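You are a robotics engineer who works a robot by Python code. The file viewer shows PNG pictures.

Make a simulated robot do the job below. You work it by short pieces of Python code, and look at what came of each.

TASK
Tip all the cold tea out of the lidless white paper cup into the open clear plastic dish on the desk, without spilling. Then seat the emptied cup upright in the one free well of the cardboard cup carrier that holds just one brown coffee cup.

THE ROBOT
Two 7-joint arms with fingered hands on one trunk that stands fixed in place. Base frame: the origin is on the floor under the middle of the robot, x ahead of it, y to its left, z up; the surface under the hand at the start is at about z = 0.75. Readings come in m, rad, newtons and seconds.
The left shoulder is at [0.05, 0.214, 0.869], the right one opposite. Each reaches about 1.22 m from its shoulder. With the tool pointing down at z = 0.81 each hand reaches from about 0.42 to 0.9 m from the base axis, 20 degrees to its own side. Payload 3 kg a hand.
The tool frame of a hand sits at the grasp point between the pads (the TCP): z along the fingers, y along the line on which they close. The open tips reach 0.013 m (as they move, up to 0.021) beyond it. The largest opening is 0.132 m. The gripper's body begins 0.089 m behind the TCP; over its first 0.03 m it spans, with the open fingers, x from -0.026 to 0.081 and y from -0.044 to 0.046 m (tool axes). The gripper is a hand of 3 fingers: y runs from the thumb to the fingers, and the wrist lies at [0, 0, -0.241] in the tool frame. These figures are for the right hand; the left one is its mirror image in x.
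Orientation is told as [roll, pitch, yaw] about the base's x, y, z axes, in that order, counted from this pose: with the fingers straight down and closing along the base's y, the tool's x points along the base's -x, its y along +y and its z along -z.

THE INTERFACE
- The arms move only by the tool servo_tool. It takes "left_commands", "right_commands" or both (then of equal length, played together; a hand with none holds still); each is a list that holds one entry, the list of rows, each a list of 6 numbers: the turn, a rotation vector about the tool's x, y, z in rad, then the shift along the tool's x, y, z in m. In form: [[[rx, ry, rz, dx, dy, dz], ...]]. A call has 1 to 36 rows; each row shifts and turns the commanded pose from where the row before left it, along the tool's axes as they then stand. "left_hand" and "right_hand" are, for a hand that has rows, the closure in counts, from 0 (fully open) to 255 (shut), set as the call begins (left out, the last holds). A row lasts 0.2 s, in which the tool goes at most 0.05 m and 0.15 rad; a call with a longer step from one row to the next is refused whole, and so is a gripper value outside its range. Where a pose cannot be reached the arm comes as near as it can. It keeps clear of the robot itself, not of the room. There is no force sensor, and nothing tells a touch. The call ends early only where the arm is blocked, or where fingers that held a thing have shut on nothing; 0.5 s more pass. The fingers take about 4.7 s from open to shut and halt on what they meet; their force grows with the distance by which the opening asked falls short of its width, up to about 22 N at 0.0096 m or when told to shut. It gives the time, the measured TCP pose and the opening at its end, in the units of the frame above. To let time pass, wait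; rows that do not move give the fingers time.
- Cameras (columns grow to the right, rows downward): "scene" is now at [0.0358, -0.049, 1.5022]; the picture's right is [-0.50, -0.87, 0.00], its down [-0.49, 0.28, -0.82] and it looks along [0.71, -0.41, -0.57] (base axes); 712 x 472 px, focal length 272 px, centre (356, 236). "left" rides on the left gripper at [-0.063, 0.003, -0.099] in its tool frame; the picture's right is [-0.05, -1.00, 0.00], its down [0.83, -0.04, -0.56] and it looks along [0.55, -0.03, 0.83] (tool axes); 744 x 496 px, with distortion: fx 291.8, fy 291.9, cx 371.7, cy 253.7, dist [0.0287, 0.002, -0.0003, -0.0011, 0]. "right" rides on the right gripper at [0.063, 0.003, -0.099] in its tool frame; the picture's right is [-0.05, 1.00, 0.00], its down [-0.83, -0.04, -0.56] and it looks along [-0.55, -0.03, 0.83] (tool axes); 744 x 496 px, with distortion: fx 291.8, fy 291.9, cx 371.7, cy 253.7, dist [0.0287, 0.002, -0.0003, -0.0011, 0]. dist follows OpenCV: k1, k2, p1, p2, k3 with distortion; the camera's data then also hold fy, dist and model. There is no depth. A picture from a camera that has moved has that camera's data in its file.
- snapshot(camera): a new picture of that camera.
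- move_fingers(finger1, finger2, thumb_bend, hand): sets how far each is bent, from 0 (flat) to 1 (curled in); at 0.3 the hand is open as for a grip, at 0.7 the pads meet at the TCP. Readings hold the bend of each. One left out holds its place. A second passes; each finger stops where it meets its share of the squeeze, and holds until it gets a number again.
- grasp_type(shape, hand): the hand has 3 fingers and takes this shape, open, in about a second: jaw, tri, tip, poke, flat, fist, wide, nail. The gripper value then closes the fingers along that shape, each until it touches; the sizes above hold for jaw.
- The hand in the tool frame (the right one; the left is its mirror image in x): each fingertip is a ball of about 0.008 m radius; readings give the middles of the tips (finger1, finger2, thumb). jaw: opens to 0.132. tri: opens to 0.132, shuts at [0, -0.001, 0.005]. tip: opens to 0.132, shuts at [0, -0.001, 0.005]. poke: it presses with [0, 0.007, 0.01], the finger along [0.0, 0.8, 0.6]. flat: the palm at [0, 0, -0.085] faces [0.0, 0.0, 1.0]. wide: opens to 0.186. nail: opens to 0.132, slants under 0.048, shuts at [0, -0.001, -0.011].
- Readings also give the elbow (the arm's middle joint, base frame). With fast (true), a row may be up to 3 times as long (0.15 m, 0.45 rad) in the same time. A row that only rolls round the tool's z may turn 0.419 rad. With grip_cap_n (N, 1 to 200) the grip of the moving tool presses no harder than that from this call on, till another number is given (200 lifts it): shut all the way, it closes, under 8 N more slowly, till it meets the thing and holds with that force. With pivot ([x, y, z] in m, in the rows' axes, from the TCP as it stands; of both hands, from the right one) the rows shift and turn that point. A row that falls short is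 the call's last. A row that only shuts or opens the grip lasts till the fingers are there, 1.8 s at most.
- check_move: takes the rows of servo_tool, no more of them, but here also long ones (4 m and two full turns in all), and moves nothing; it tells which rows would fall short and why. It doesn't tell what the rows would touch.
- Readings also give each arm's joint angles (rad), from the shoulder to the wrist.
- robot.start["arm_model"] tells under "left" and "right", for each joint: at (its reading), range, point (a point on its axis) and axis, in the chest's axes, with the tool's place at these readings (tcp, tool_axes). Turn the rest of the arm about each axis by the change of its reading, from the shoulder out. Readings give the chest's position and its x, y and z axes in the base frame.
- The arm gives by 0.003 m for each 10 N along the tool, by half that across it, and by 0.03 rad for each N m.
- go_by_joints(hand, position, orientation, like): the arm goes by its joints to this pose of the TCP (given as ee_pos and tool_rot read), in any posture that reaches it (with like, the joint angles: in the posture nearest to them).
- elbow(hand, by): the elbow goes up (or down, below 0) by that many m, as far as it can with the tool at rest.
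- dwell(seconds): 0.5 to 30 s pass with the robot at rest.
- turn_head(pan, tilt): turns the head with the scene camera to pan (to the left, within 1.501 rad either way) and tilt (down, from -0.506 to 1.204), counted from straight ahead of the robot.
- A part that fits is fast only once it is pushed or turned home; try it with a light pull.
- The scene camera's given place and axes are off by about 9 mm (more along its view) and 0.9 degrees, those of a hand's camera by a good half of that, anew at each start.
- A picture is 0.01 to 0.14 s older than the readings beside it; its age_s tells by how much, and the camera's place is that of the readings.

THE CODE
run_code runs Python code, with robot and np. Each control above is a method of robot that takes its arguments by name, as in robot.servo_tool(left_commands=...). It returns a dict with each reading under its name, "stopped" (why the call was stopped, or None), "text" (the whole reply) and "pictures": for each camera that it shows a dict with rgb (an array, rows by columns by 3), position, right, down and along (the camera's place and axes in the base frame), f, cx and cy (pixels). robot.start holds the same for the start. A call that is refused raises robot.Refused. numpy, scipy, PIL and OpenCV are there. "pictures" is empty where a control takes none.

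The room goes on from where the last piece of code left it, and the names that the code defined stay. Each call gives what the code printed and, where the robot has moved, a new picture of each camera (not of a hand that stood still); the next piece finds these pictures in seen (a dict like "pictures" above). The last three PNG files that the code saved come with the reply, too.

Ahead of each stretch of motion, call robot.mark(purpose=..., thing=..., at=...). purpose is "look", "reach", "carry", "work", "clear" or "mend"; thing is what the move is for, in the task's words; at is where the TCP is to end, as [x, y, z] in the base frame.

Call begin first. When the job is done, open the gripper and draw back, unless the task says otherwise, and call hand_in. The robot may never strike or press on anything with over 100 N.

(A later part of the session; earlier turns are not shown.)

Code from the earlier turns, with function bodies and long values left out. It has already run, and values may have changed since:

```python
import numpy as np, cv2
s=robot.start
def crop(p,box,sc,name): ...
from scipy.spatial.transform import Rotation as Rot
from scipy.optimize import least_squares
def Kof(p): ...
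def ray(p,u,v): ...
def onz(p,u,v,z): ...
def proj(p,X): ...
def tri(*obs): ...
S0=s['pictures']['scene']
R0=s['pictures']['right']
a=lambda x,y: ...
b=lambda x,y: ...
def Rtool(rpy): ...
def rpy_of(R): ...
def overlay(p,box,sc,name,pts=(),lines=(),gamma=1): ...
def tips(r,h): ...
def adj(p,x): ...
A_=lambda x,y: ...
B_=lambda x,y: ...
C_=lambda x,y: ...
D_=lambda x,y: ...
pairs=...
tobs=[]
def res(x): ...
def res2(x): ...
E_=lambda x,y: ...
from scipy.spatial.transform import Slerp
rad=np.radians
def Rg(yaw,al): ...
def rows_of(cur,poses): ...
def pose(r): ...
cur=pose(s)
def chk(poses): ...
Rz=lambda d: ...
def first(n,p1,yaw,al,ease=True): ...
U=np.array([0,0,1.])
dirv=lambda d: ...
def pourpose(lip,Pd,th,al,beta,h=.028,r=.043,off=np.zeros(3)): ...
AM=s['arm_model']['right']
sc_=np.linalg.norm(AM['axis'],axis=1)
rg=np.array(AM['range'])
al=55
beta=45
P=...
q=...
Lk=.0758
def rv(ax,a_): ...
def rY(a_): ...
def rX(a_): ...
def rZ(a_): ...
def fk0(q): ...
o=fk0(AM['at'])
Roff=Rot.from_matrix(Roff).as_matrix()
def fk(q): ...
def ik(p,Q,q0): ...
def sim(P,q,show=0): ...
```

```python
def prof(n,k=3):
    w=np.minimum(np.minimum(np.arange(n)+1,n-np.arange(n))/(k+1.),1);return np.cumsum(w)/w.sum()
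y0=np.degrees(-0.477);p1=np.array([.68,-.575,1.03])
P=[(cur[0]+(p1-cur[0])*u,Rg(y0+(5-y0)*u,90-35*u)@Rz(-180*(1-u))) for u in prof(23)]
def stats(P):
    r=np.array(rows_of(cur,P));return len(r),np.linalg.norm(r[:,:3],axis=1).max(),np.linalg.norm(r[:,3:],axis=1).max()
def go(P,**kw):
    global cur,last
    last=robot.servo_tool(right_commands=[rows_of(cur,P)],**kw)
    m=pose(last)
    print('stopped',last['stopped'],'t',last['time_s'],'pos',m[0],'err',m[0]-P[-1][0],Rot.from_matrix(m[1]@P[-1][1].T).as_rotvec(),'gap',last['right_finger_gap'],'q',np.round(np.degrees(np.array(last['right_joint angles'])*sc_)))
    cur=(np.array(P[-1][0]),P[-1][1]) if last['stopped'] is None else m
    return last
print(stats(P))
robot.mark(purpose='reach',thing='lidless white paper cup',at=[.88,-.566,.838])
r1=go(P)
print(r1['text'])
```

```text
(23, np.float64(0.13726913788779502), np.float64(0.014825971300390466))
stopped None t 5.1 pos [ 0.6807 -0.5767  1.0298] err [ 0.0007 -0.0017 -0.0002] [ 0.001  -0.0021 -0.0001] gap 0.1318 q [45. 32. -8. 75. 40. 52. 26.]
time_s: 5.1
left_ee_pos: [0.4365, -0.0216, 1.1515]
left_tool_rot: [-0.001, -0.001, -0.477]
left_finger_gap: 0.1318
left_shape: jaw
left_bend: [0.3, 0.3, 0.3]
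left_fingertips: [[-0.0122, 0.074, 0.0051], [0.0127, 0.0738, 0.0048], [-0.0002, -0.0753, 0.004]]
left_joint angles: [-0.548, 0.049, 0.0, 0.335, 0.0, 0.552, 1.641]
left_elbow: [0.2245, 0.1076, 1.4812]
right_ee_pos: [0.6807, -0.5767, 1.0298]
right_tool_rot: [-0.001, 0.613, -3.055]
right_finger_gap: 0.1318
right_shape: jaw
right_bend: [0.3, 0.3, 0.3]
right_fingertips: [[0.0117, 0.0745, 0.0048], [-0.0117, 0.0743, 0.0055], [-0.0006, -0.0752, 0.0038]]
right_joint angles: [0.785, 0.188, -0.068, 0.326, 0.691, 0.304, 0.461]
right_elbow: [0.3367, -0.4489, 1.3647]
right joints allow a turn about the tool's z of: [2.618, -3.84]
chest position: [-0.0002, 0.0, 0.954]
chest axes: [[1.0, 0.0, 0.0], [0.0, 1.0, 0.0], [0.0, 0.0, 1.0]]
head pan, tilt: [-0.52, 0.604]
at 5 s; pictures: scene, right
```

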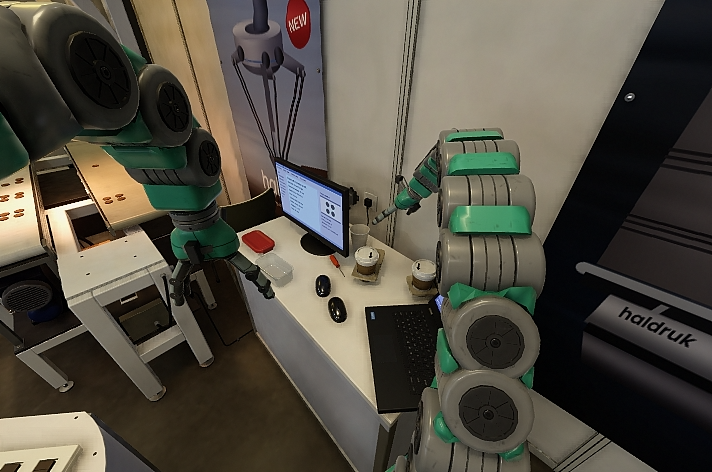

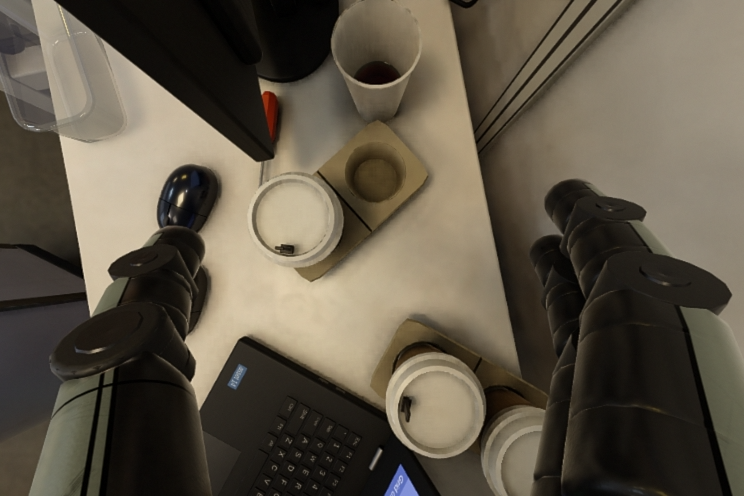

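```python
R1=seen['right'];S1=seen['scene']
overlay(R1,(230,0,450,290),5,'a.png',gamma=.7)
overlay(R1,(0,0,300,240),5,'b.png',gamma=.55)
overlay(R1,(200,290,560,496),4,'c.png',gamma=.7)
print({k:v for k,v in R1.items() if k!='rgb'})
```

```text
{'position': array([ 0.6752, -0.5807,  1.1492]), 'right': array([ 0.0478, -0.9984, -0.0318]), 'down': array([-0.9987, -0.0471, -0.023 ]), 'along': array([ 0.0213,  0.0329, -0.9992]), 'f': 291.8, 'cx': 371.7, 'cy': 253.7, 'fy': 291.9, 'dist': array([ 0.0287,  0.002 , -0.0003, -0.0011,  0.    ]), 'model': 'radial', 'age_s': 0.028}
at 5 s; pictures: a.png, b.png, c.png
```

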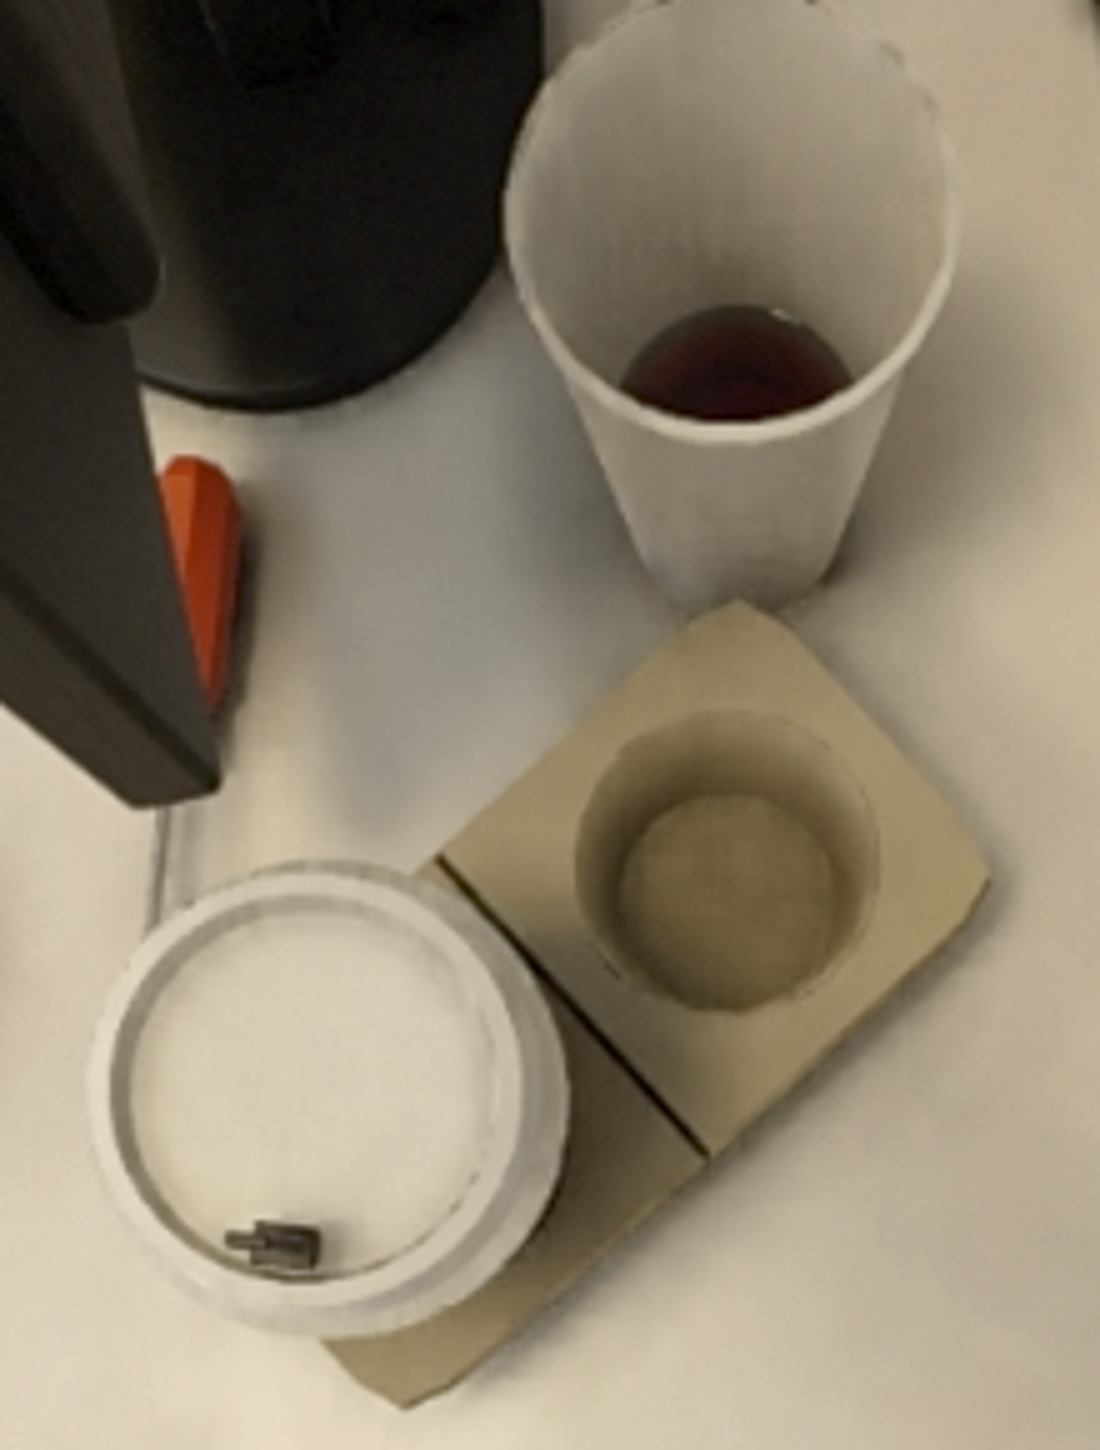

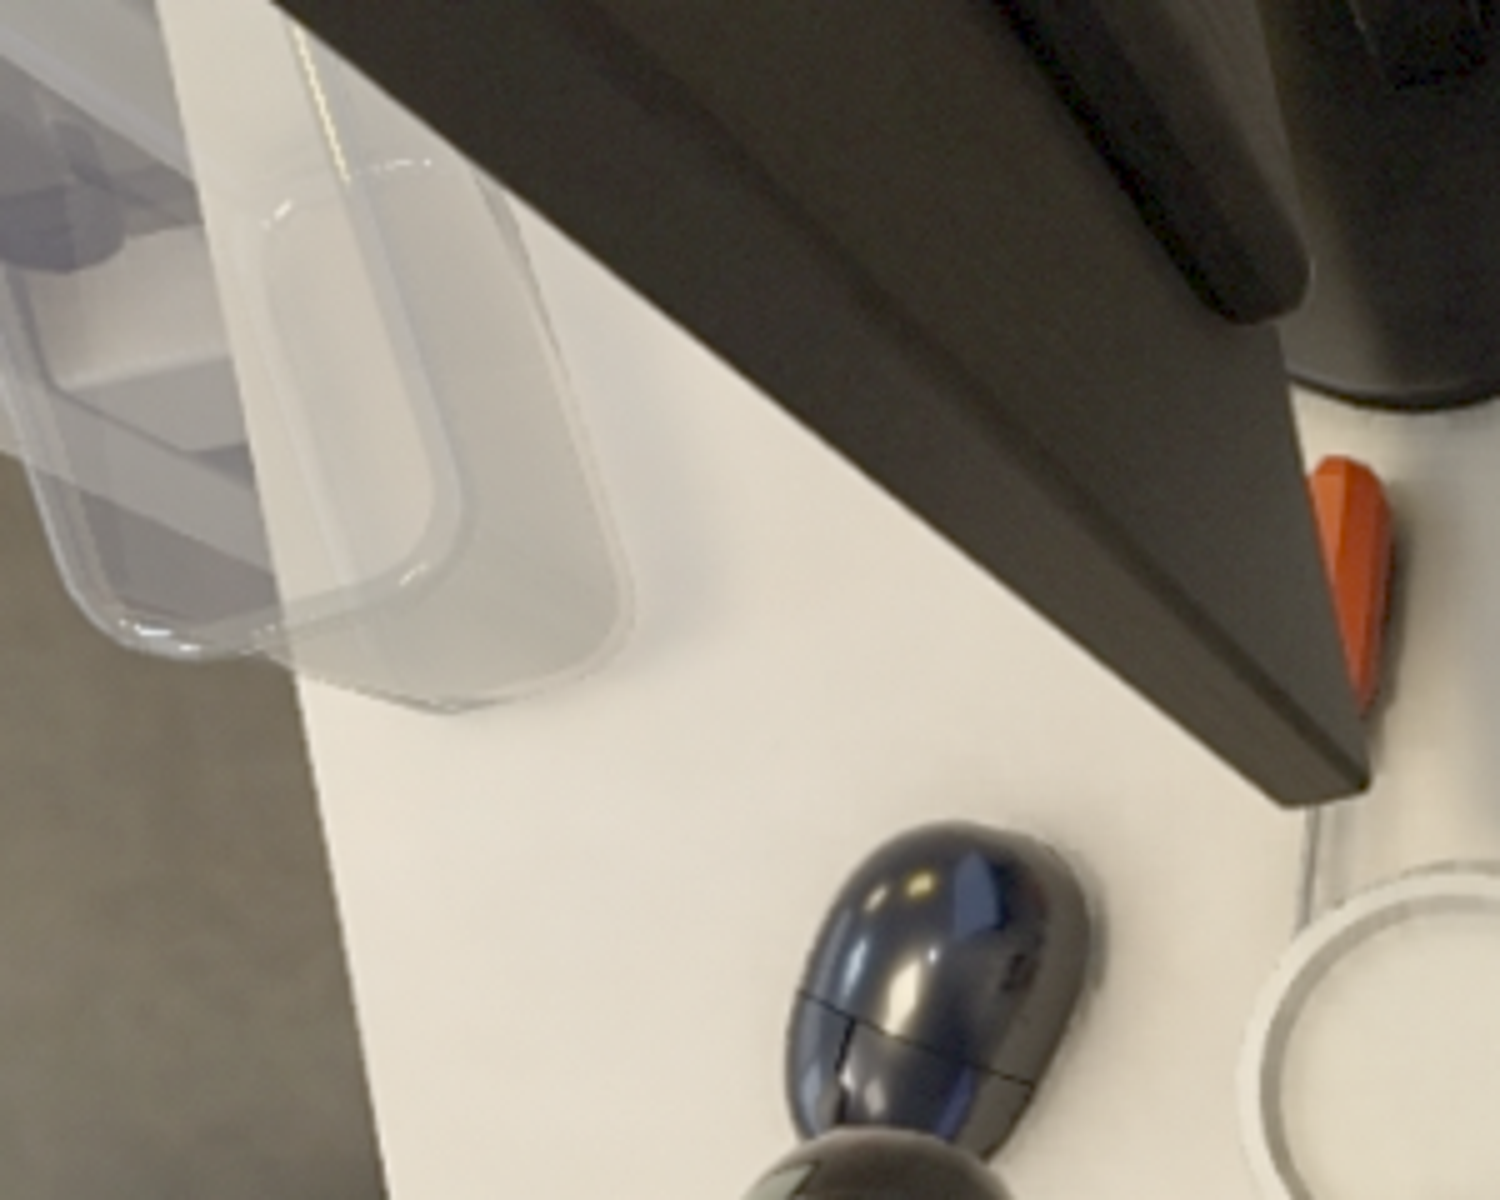

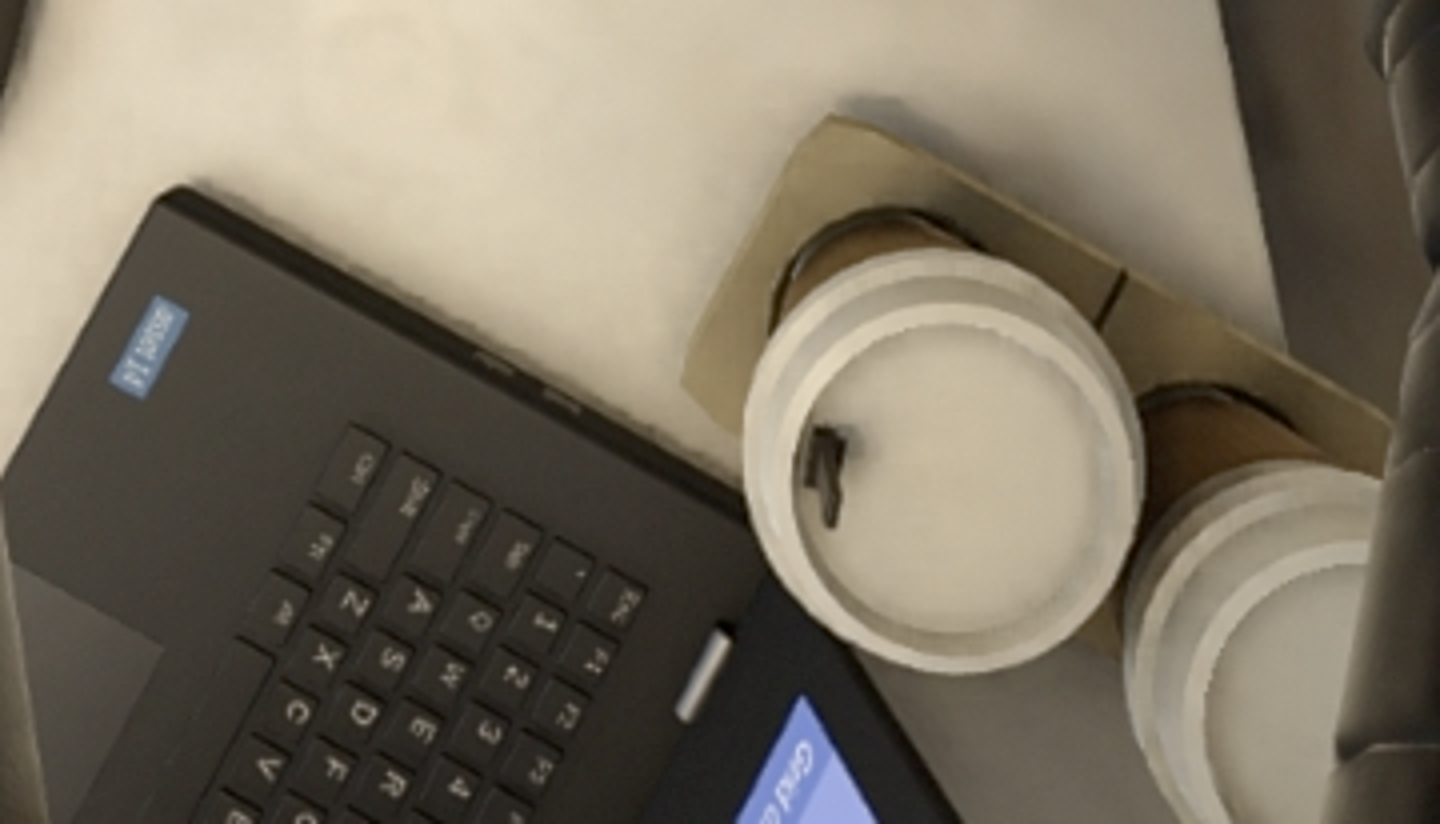

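```python
F_=lambda x,y:(230+x/5-.5,y/5-.5)
G_=lambda x,y:(x/5-.5,y/5-.5)
H_=lambda x,y:(200+x/4-.5,290+y/4-.5)
CAM={'S0':S0,'R0':R0,'R1':R1}
OB={n:{'S0':v[0],'R0':v[1]} for n,v in pairs.items() if n not in('rim','mon','mark3')}
OB['cc1']['R1']=F_(405,1408);OB['cc3']['R1']=F_(991,877);OB['lap']['R1']=H_(163,196);OB['sticker']['R1']=H_(149,347);OB['hinge']['R1']=H_(704,675)
OB['mark']['R1']=F_(275,1245);OB['mark2']['R1']=H_(826,470);OB['lapscr']['R1']=H_(803,695);OB['lid']['R1']=F_(304,1087)
OB['cc4']={'R0':B_(468,657),'R1':F_(738,600)}
OB['fold']={'R0':B_(327,441),'R1':F_(708,1158)}
OB['monf']={'R0':B_(748,494),'R1':F_(135,807),'S0':A_(580,538)}
OB['monb']={'R0':B_(697,524),'R1':F_(220,788)}
OB['c2a']={'R0':C_(712,515),'R1':H_(831,116),'S0':A_(883,632)}
OB['c2b']={'R0':C_(699,420),'R1':H_(682,381),'S0':A_(912,722)}
OB['pad']={'R0':C_(821,194),'R1':H_(164,649)}
OB['kA']={'R1':H_(422,602)}
del OB['kA']
CIR={'rim':([.88,-.566,.864,.044],{'R0':[B_(*q) for q in [(432,860),(656,845),(545,781),(545,921),(465,805),(620,795),(460,903),(630,892)]],'R1':[F_(*q) for q in [(503,215),(960,215),(735,443),(570,378),(895,378),(560,68),(903,62)]],'S0':[A_(*q) for q in [(602,397),(699,397),(650,370),(650,424)]]}),
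'well':([.78,-.57,.79,.037],{'R0':[B_(*q) for q in [(308,565),(385,492),(400,622),(335,602),(335,520)]],'R1':[F_(*q) for q in [(575,860),(880,860),(728,708),(728,1012),(622,750),(835,752),(620,970),(835,970)]]}),
'lidtop':([.70,-.5,.885,.04],{'R0':[B_(*q) for q in [(550,440),(432,535),(672,525),(550,614)]],'R1':[F_(*q) for q in [(110,1088),(497,1088),(304,892),(304,1284)]]})}
def BA():
    nm=list(OB);cn=list(CIR)
    X0=np.array([tri(*[(CAM[c],*uv) for c,uv in OB[n].items()])[0] for n in nm])
    def un(x):
        cs={c:adj(p,x[:6] if c[0]=='S' else x[6:12]) for c,p in CAM.items()}
        return cs,dict(zip(nm,x[12:12+3*len(nm)].reshape(-1,3))),dict(zip(cn,x[12+3*len(nm):].reshape(-1,4)))
    def f(x):
        cs,X,C=un(x);r=[x[:3]/.01,x[3:6]/.006,x[6:9]/.006,x[9:12]/.003]
        for c in cs:
            k=[n for n in nm if c in OB[n]]
            if k: r.append((proj(cs[c],np.array([X[n] for n in k]))-[OB[n][c] for n in k]).ravel()/.6)
        for P_,uv in tobs: r.append((proj(cs['S0'],P_)[0]-uv)/1.)
        for n in cn:
            for c,L in CIR[n][1].items():
                for uv in L:
                    Q=onz(cs[c],*uv,C[n][2]);d=Q-C[n][:3];Q=C[n][:3]+d/np.linalg.norm(d)*C[n][3]
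                    r.append([np.linalg.norm(proj(cs[c],Q)[0]-uv)*np.sign(np.linalg.norm(d)-C[n][3])/.6])
        return np.concatenate(r)
    o=least_squares(f,np.r_[np.zeros(12),X0.ravel(),np.ravel([CIR[n][0] for n in cn])],loss='soft_l1',x_scale=.01)
    print('cam',o.x[:12],'rms',np.sqrt(np.mean(o.fun**2)),'max',np.abs(o.fun).max())
    sd=np.sqrt(np.diag(np.linalg.inv(o.jac.T@o.jac)));print('sd',sd[6:12],sd[-4*len(cn):])
    return (o.x,)+un(o.x)
x,cs,X,C=BA()
for n in X: print(n,X[n])
print(C)
for z in [.76,.77,.78,.79]: print('tea',z,[np.linalg.norm(onz(cs['R1'],*F_(*q),z)[:2]-C['rim'][:2]).round(4) for q in [(622,383),(735,305),(852,378)]])
for z in [.74,.75,.76]: print('base',z,[np.linalg.norm(onz(cs['R1'],*F_(*q),z)[:2]-C['rim'][:2]).round(4) for q in [(660,590),(690,612),(800,600),(825,575)]])
```

```text
cam [ 0.0031  0.0144 -0.012  -0.0003 -0.0024 -0.0048 -0.0003  0.002   0.0027  0.0013  0.0024  0.0061] rms 0.6334434096342468 max 3.5004293021754074
sd [0.0029 0.0031 0.0048 0.0014 0.0017 0.004 ] [0.003  0.0013 0.0048 0.0005 0.0021 0.0009 0.005  0.0005 0.0017 0.0011 0.0046 0.0005]
screwtip [ 0.7434 -0.4194  0.7621]
screwh [ 0.8118 -0.4237  0.761 ]
lid [ 0.709  -0.4978  0.8773]
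mark [ 0.6797 -0.4969  0.8874]
cc1 [ 0.6439 -0.4977  0.7886]
cc2 [ 0.71   -0.4343  0.7878]
cc3 [ 0.7779 -0.6345  0.7916]
lap [ 0.5657 -0.4072  0.7699]
sticker [ 0.52   -0.4085  0.7746]
hinge [ 0.4348 -0.5862  0.7811]
mark2 [ 0.5473 -0.6097  0.8848]
plug [ 1.0135 -0.6915  0.9084]
sock [ 0.9883 -0.726   0.9406]
sock2 [ 1.0521 -0.6931  0.9459]
scr [ 0.7823 -0.4344  0.8615]
lapscr [ 0.4503 -0.6135  0.81  ]
cc4 [ 0.841  -0.5705  0.7955]
fold [ 0.7076 -0.5691  0.7932]
monf [ 0.7752 -0.4421  0.8288]
monb [ 0.7795 -0.4613  0.8301]
c2a [ 0.6043 -0.6169  0.7866]
c2b [ 0.5222 -0.5758  0.7848]
pad [ 0.4297 -0.4201  0.7758]
{'rim': array([ 0.8794, -0.5685,  0.8657,  0.0433]), 'well': array([ 0.7801, -0.5705,  0.7908,  0.037 ]), 'lidtop': array([ 0.7089, -0.4977,  0.877 ,  0.0361])}
tea 0.76 [np.float64(0.0474), np.float64(0.056), np.float64(0.0471)]
tea 0.77 [np.float64(0.0421), np.float64(0.0491), np.float64(0.0419)]
tea 0.78 [np.float64(0.0372), np.float64(0.0423), np.float64(0.0371)]
tea 0.79 [np.float64(0.0328), np.float64(0.0354), np.float64(0.0328)]
base 0.74 [np.float64(0.0236), np.float64(0.0201), np.float64(0.0206), np.float64(0.0243)]
base 0.75 [np.float64(0.0252), np.float64(0.0235), np.float64(0.0234), np.float64(0.0253)]
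base 0.76 [np.float64(0.0277), np.float64(0.0274), np.float64(0.0269), np.float64(0.0273)]
at 5 s; pictures: none, as the robot has not moved
```

```python
def line(p1,Q1,n,k=2,start=None):
    p0,Q0=start or cur;sl=Slerp([0,1],Rot.from_matrix([Q0,Q1]))
    return [(p0+(np.array(p1)-p0)*u,sl(min(u,1)).as_matrix()) for u in prof(n,k)]
RG=Rg(5,55)
G=np.array([.8794,-.5685,.838])-RG[:,2]*.008
P=line(G-RG[:,2]*.09,RG,8);print(P[-1][0],stats(P))
r2=go(P,right_hand=40);print(r2['right_fingertips'],r2['right_bend'])
```

```text
[ 0.8234 -0.5734  0.9183] (8, np.float64(4.2880887209339775e-17), np.float64(0.030299042503649395))
stopped None t 7.3 pos [ 0.8228 -0.5738  0.9191] err [-0.0006 -0.0004  0.0008] [ 0.001  -0.0021 -0.0001] gap 0.1097 q [ 43.  57. -15.  47.  36.  50.  40.]
[[0.0119, 0.0637, 0.005], [-0.0119, 0.0625, 0.0048], [-0.0005, -0.0657, 0.0039]] [0.37, 0.37, 0.37]
at 7 s; pictures: scene, right
```

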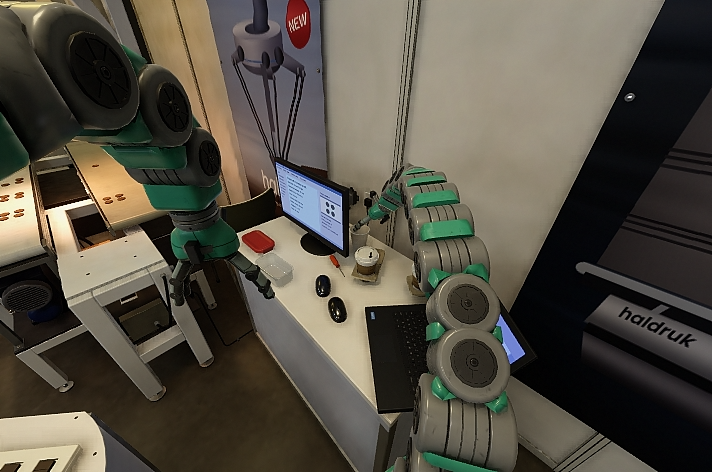

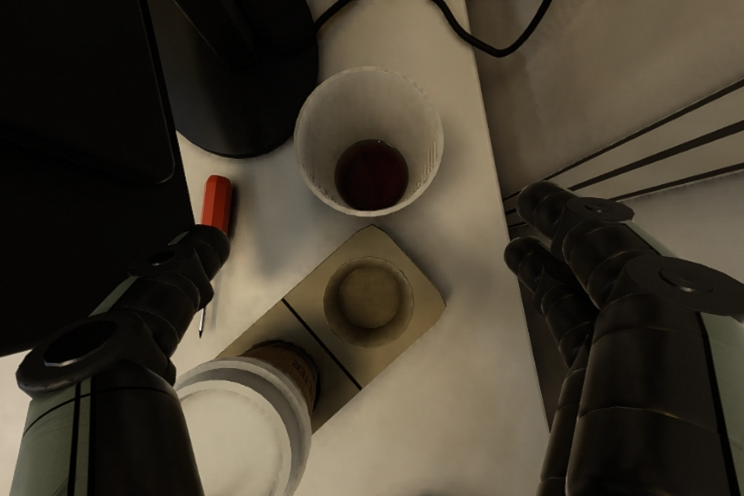

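```python
R2=seen['right'];CAM['R2']=R2
def circ(c,r,n=48,Rm=np.eye(3)): 
    t=np.linspace(0,2*np.pi,n+1);return np.array(c[:3])+(np.c_[r*np.cos(t),r*np.sin(t),0*t])@Rm.T
overlay(adj(R2,x[6:12]),(180,50,470,410),4,'a.png',pts=list(circ(C['rim'],C['rim'][3],8))+list(circ(C['well'],C['well'][3],8)),gamma=.6)
```

```text
at 7 s; pictures: a.png
```

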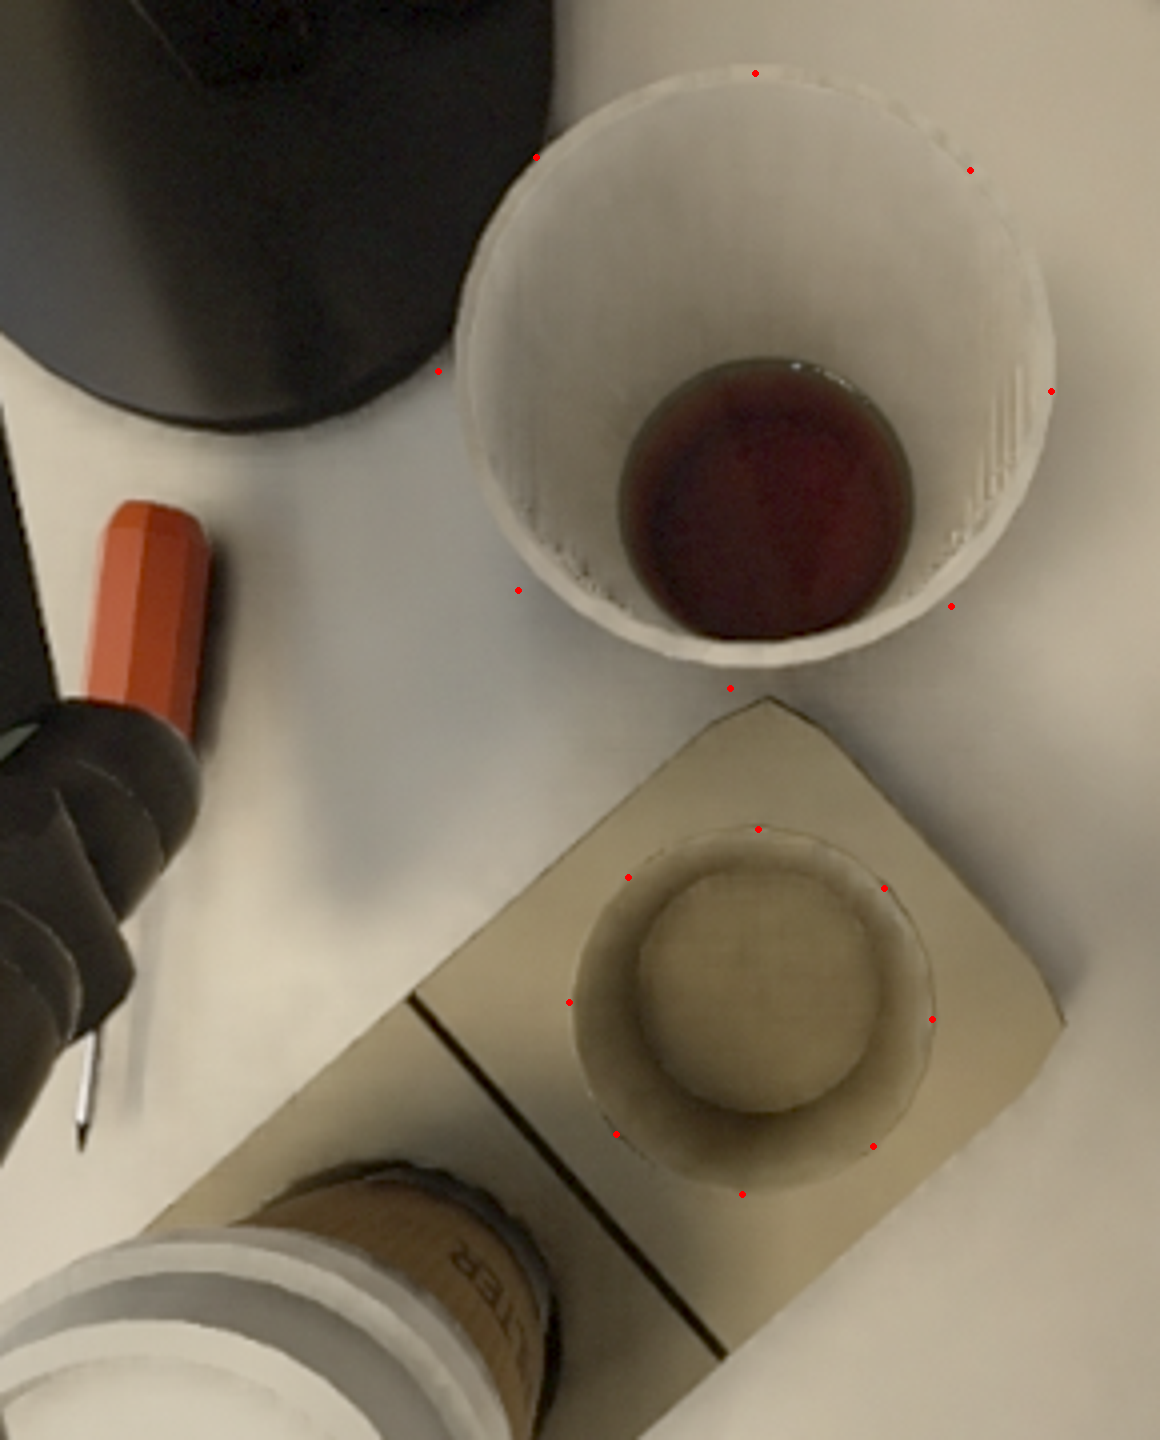

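```python
I_=lambda x,y:(180+x/4-.5,50+y/4-.5)
OB['cc4']['R2']=I_(770,697);OB['cc3']['R2']=I_(1065,1022);OB['fold']['R2']=I_(723,1358);OB['screwtip']['R2']=I_(81,1148)
OB['fold2']={'R1':F_(438,857),'R2':I_(409,996)}
CIR['rim'][1]['R2']=[I_(*q) for q in [(454,365),(1057,365),(755,63),(755,668),(540,155),(545,580),(968,580)]]
CIR['well'][1]['R2']=[I_(*q) for q in [(571,1005),(936,1005),(755,824),(753,1191),(884,879),(622,1134)]]
CIR['wellb']=([.78,-.57,.76,.028],{'R2':[I_(*q) for q in [(637,990),(882,990),(760,869),(760,1112)]],'R1':[F_(*q) for q in [(622,895),(836,895),(729,790),(729,1003)]]})
CIR['tea']=([.88,-.57,.79,.03],{'R2':[I_(*q) for q in [(617,505),(915,505),(766,356),(660,612),(872,612)]],'R1':[F_(*q) for q in [(622,383),(735,305),(852,378)]]})
x,cs,X,C=BA()
for n in ['screwtip','lid','mark','cc1','cc2','cc3','cc4','fold','fold2','monf','monb']: print(n,X[n])
print(C)
for z in [.74,.745,.75,.755,.76]: print('base',z,[np.linalg.norm(onz(cs['R1'],*F_(*q),z)[:2]-C['rim'][:2]).round(4) for q in [(660,590),(690,612),(800,600),(825,575)]])
```

```text
cam [ 0.0025  0.0128 -0.0093  0.0009 -0.0025 -0.0055  0.0025  0.003   0.0071  0.0012  0.0027  0.0053] rms 0.6703187471041039 max 3.6417485947508563
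sd [0.002  0.0029 0.0028 0.0013 0.0016 0.0038] [0.0017 0.001  0.0039 0.0003 0.0014 0.0006 0.0038 0.0002 0.0015 0.0011 0.0042 0.0005 0.0014 0.0006 0.0042 0.0003 0.002  0.0009 0.0051 0.0006]
screwtip [ 0.7401 -0.4192  0.7651]
lid [ 0.71   -0.4975  0.876 ]
mark [ 0.6805 -0.4965  0.8864]
cc1 [ 0.6447 -0.4972  0.7866]
cc2 [ 0.7106 -0.4335  0.787 ]
cc3 [ 0.7803 -0.6355  0.7869]
cc4 [ 0.8448 -0.5717  0.7907]
fold [ 0.7095 -0.5684  0.7886]
fold2 [ 0.7803 -0.4997  0.7887]
monf [ 0.7772 -0.4416  0.827 ]
monb [ 0.7816 -0.4609  0.8282]
{'rim': array([ 0.8839, -0.5699,  0.8616,  0.0439]), 'well': array([ 0.7812, -0.5709,  0.7895,  0.0374]), 'lidtop': array([ 0.71  , -0.4974,  0.8757,  0.0364]), 'wellb': array([ 0.7809, -0.5711,  0.7604,  0.0281]), 'tea': array([ 0.8834, -0.5697,  0.7936,  0.0305])}
base 0.74 [np.float64(0.0253), np.float64(0.0227), np.float64(0.0222), np.float64(0.0247)]
base 0.745 [np.float64(0.0263), np.float64(0.0245), np.float64(0.0238), np.float64(0.0254)]
base 0.75 [np.float64(0.0274), np.float64(0.0264), np.float64(0.0255), np.float64(0.0264)]
base 0.755 [np.float64(0.0287), np.float64(0.0284), np.float64(0.0273), np.float64(0.0275)]
base 0.76 [np.float64(0.0302), np.float64(0.0304), np.float64(0.0293), np.float64(0.0288)]
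at 7 s; pictures: none, as the robot has not moved
```

```python
G=np.array([.8838,-.5698,.836])-RG@np.array([0,-.001,.0045])
robot.mark(purpose='reach',thing='lidless white paper cup',at=[float(v) for v in G])
P=line(G,RG,7);print(G,stats(P))
r3=go(P)
R3=r3['pictures'].get('right') or robot.snapshot(camera='right')['pictures']['right']
overlay(adj(R3,x[6:12]),(0,0,744,496),2,'a.png',pts=list(circ(C['rim'],C['rim'][3],12)),gamma=.6)
if r3['stopped'] is None and np.linalg.norm(pose(r3)[0]-G)<.004:
    r4=go([cur]*8,right_hand=255,grip_cap_n=8);print(r4['text'])
```

```text
[ 0.8813 -0.571   0.8397] (7, np.float64(1.5838627436508067e-17), np.float64(0.01953049930562089))
stopped None t 9.2 pos [ 0.881  -0.5699  0.8394] err [-0.0003  0.0011 -0.0003] [0.0025 0.0001 0.002 ] gap 0.1097 q [ 43.  73. -19.  27.  28.  50.  48.]
stopped None t 12.6 pos [ 0.8811 -0.57    0.8393] err [-0.0002  0.001  -0.0004] [-0.0007 -0.0012 -0.0002] gap 0.0656 q [ 43.  73. -19.  27.  28.  50.  48.]
time_s: 12.6
left_ee_pos: [0.4365, -0.0216, 1.1515]
left_tool_rot: [-0.001, -0.001, -0.477]
left_finger_gap: 0.1318
left_shape: jaw
left_bend: [0.3, 0.3, 0.3]
left_fingertips: [[-0.0122, 0.074, 0.0051], [0.0127, 0.0738, 0.0048], [-0.0002, -0.0753, 0.004]]
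left_joint angles: [-0.546, 0.049, 0.0, 0.335, 0.0, 0.552, 1.641]
left_elbow: [0.2245, 0.1076, 1.4812]
right_ee_pos: [0.8811, -0.57, 0.8393]
right_tool_rot: [0.001, 0.612, -3.054]
right_finger_gap: 0.0656
right_shape: jaw
right_bend: [0.51, 0.52, 0.48]
right_fingertips: [[0.0122, 0.0403, 0.0053], [-0.012, 0.0372, 0.0048], [0.0001, -0.0449, 0.0037]]
right_joint angles: [0.756, 0.424, -0.162, 0.119, 0.496, 0.293, 0.845]
right_elbow: [0.5002, -0.4861, 1.149]
right joints allow a turn about the tool's z of: [2.269, -4.014]
chest position: [-0.0002, 0.0, 0.954]
chest axes: [[1.0, 0.0, 0.0], [0.0, 1.0, 0.0], [0.0, 0.0, 1.0]]
head pan, tilt: [-0.52, 0.604]
at 13 s; pictures: scene, right, a.png
```

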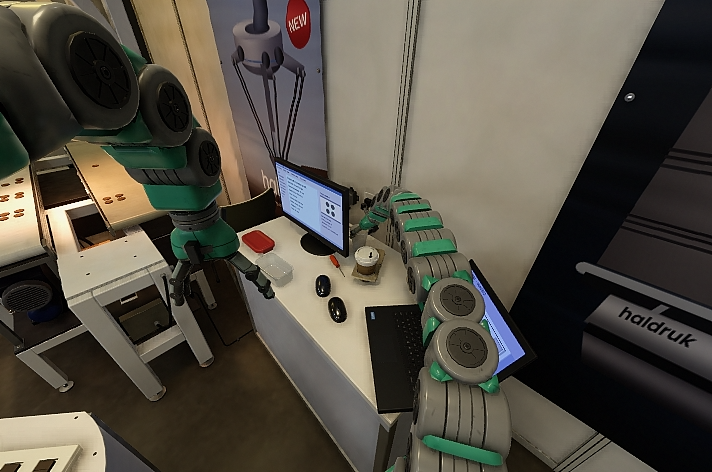

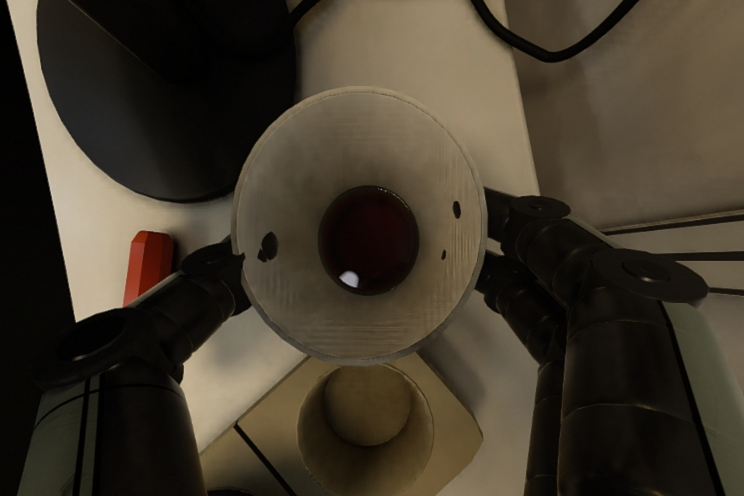

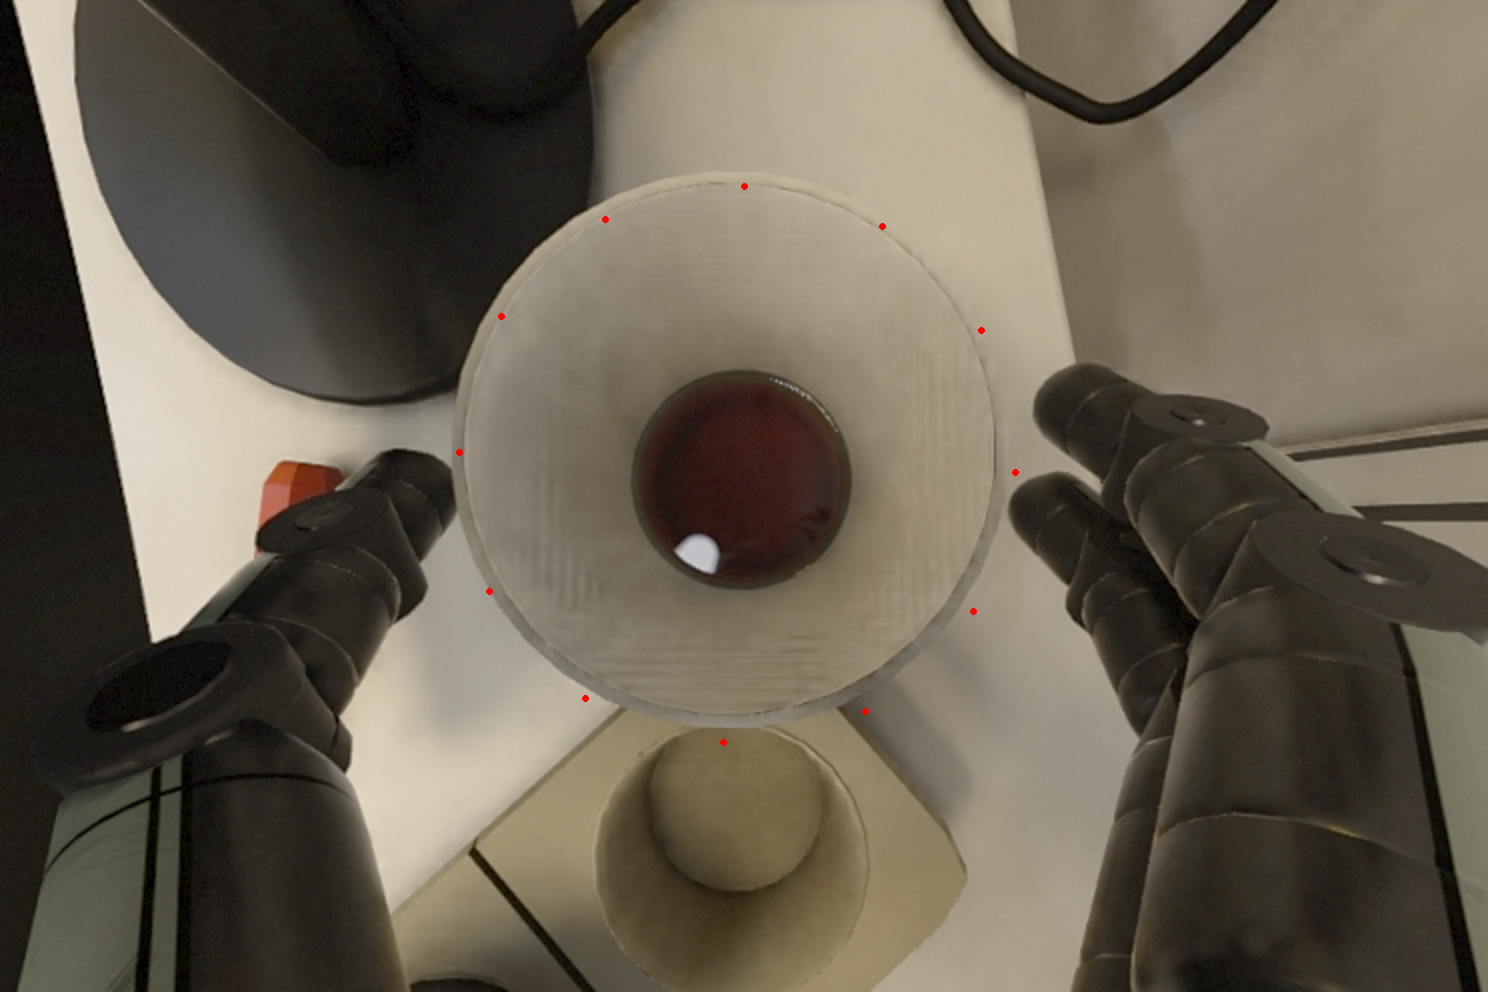

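```python
R4=seen['right']
overlay(adj(R4,x[6:12]),(170,60,570,400),3,'a.png',pts=tips(r4,'right'),gamma=.55)
overlay(adj(R3,x[6:12]),(170,60,570,496),3,'b.png',pts=tips(r3,'right'),gamma=.55)
overlay(seen['scene'],(320,190,420,290),9,'c.png',gamma=.7)
print(r4['pictures'].keys(),r3['pictures'].keys())
```

```text
dict_keys([]) dict_keys([])
at 13 s; pictures: a.png, b.png, c.png
```

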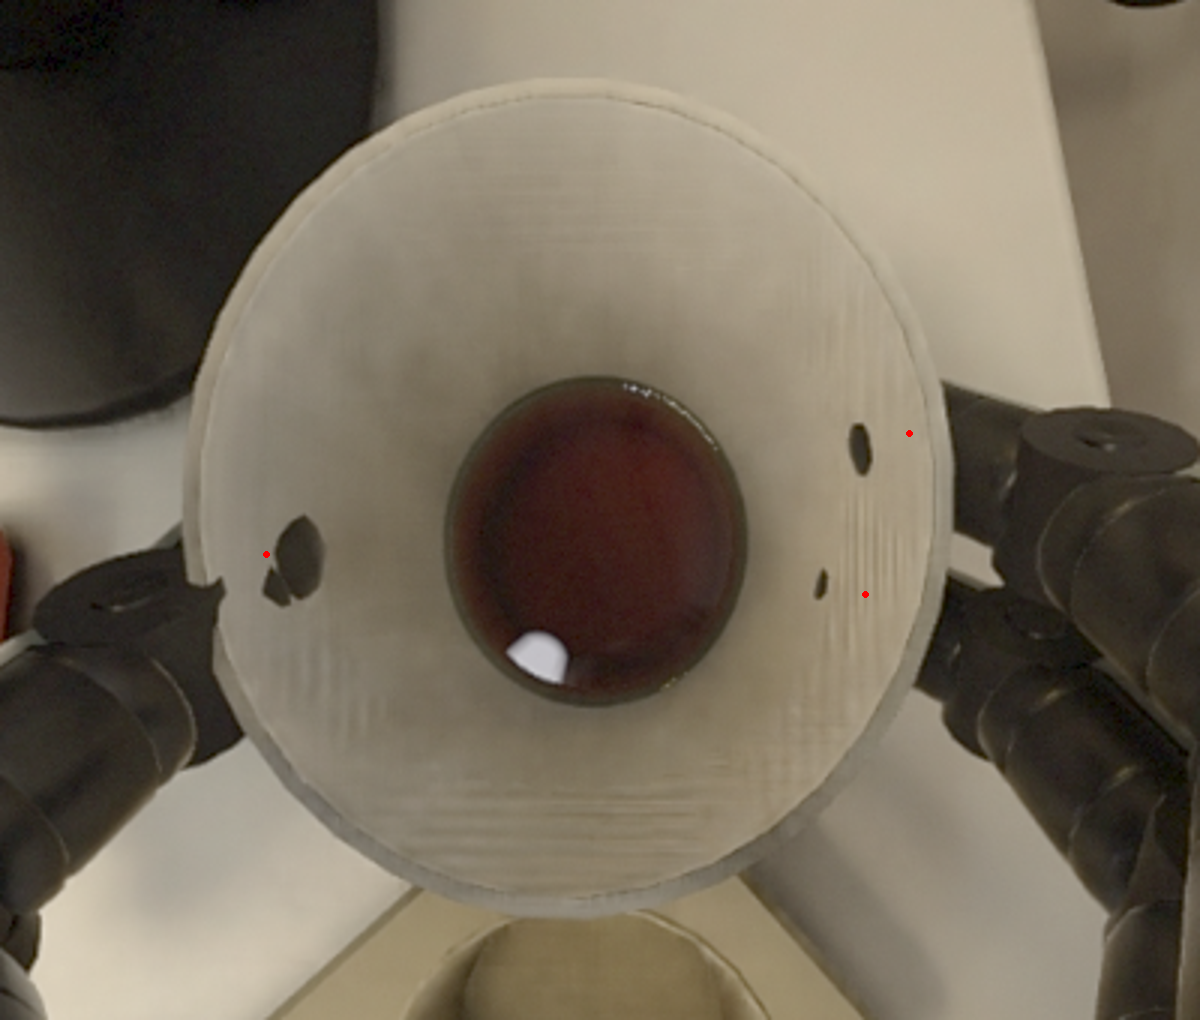

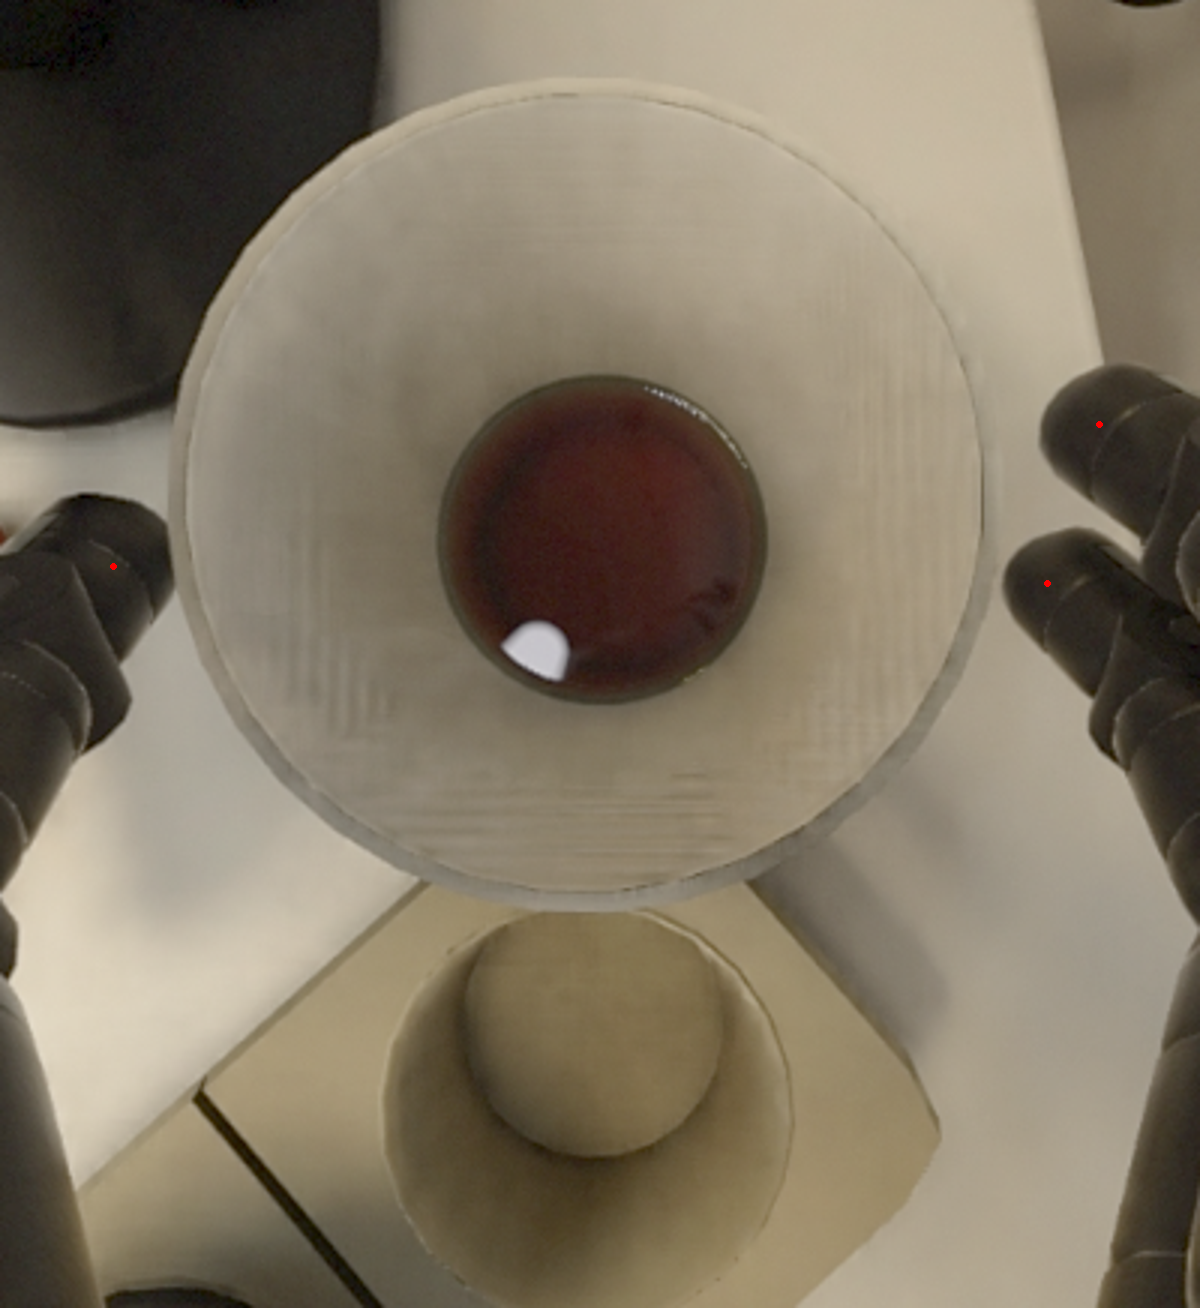

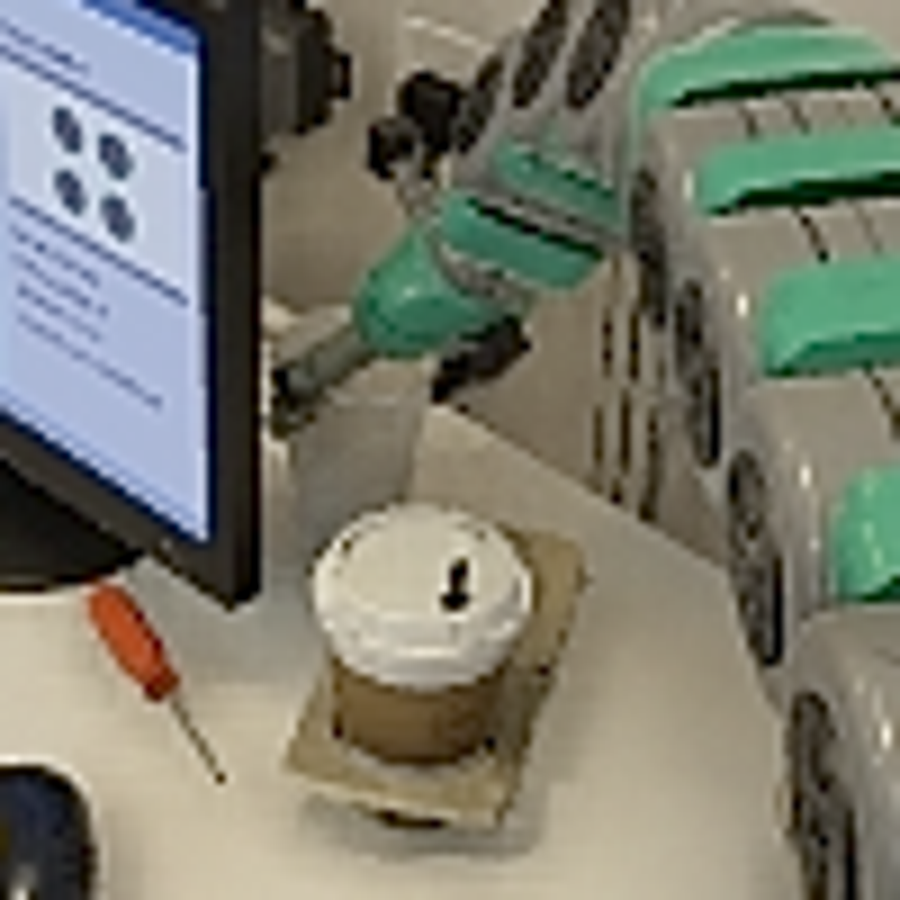

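```python
J_=lambda x,y:(170+x/3-.5,60+y/3-.5)
CAM['R3']=R3
OB['cc3']['R3']=J_(941,1136);OB['fold2']['R3']=J_(196,1094)
CIR['rim'][1]['R3']=[J_(*q) for q in [(168,495),(1001,495),(585,78),(585,911),(290,203),(290,790),(878,790)]]
CIR['well'][1]['R3']=[J_(*q) for q in [(382,1108),(792,1108),(731,964),(442,964)]]
CIR['wellb'][1]['R3']=[J_(*q) for q in [(466,1025),(724,1025),(595,1156)]]
CIR['tea'][1]['R3']=[J_(*q) for q in [(436,540),(768,540),(602,374),(602,705)]]
x,cs,X,C=BA();print(C)
def rrect(cx,cy,z,yaw,L,W,r,n=12):
    o=[]
    for k,(sx,sy) in enumerate([(1,1),(-1,1),(-1,-1),(1,-1)]):
        for t in np.linspace(0,np.pi/2,n): o.append([sx*(L/2-r)+r*np.cos(t+k*np.pi/2),sy*(W/2-r)+r*np.sin(t+k*np.pi/2),0])
    o.append(o[0]);return np.array(o)@rZ(yaw).T+[cx,cy,z]
def dpoly(Pl,q):
    a_,b_=Pl[:-1],Pl[1:];d=b_-a_;t=np.clip(((q-a_)*d).sum(1)/((d*d).sum(1)+1e-12),0,1);return np.linalg.norm(a_+d*t[:,None]-q,axis=1).min()
DO={'S0':[E_(*q) for q in [(242,495),(290,450),(380,405),(440,395),(540,450),(640,520),(705,575),(670,630),(580,690),(510,728),(440,695),(340,615)]],
'R1':[G_(*q) for q in [(18,450),(65,585),(115,645),(190,660),(290,640),(410,600),(468,510),(440,380),(385,220),(320,50)]]}
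def fd(v): return np.array([dpoly(proj(cs[c],rrect(*v)),np.array(q)) for c in DO for q in DO[c]])
o=least_squares(fd,[.9,-.185,.8,.3,.15,.09,.02],x_scale=.01);DISH=o.x;print(DISH,np.abs(o.fun).max())
overlay(cs['S0'],(235,220,315,300),10,'a.png',lines=[rrect(*DISH)])
overlay(cs['R1'],(0,0,200,200),4,'b.png',lines=[rrect(*DISH)])
```

```text
cam [ 0.0013  0.0137 -0.0117  0.0002 -0.0033 -0.005   0.005  -0.0017  0.0047  0.003   0.0042  0.0053] rms 0.9711327106519971 max 4.59200007959183
sd [0.0017 0.0027 0.0028 0.0013 0.0015 0.0039] [0.0015 0.001  0.0039 0.0003 0.0014 0.0006 0.0039 0.0002 0.0015 0.0011 0.0043 0.0004 0.0014 0.0006 0.0041 0.0003 0.0015 0.0009 0.0044 0.0004]
{'rim': array([ 0.8851, -0.5699,  0.8596,  0.0447]), 'well': array([ 0.7806, -0.5711,  0.7897,  0.0374]), 'lidtop': array([ 0.709 , -0.4979,  0.8765,  0.0363]), 'wellb': array([ 0.7808, -0.5711,  0.757 ,  0.0284]), 'tea': array([ 0.8856, -0.5694,  0.7861,  0.0318])}
[ 0.8859 -0.1814  0.812   0.3623  0.1612  0.0937  0.0288] 1.740294888953989
at 13 s; pictures: a.png, b.png
```

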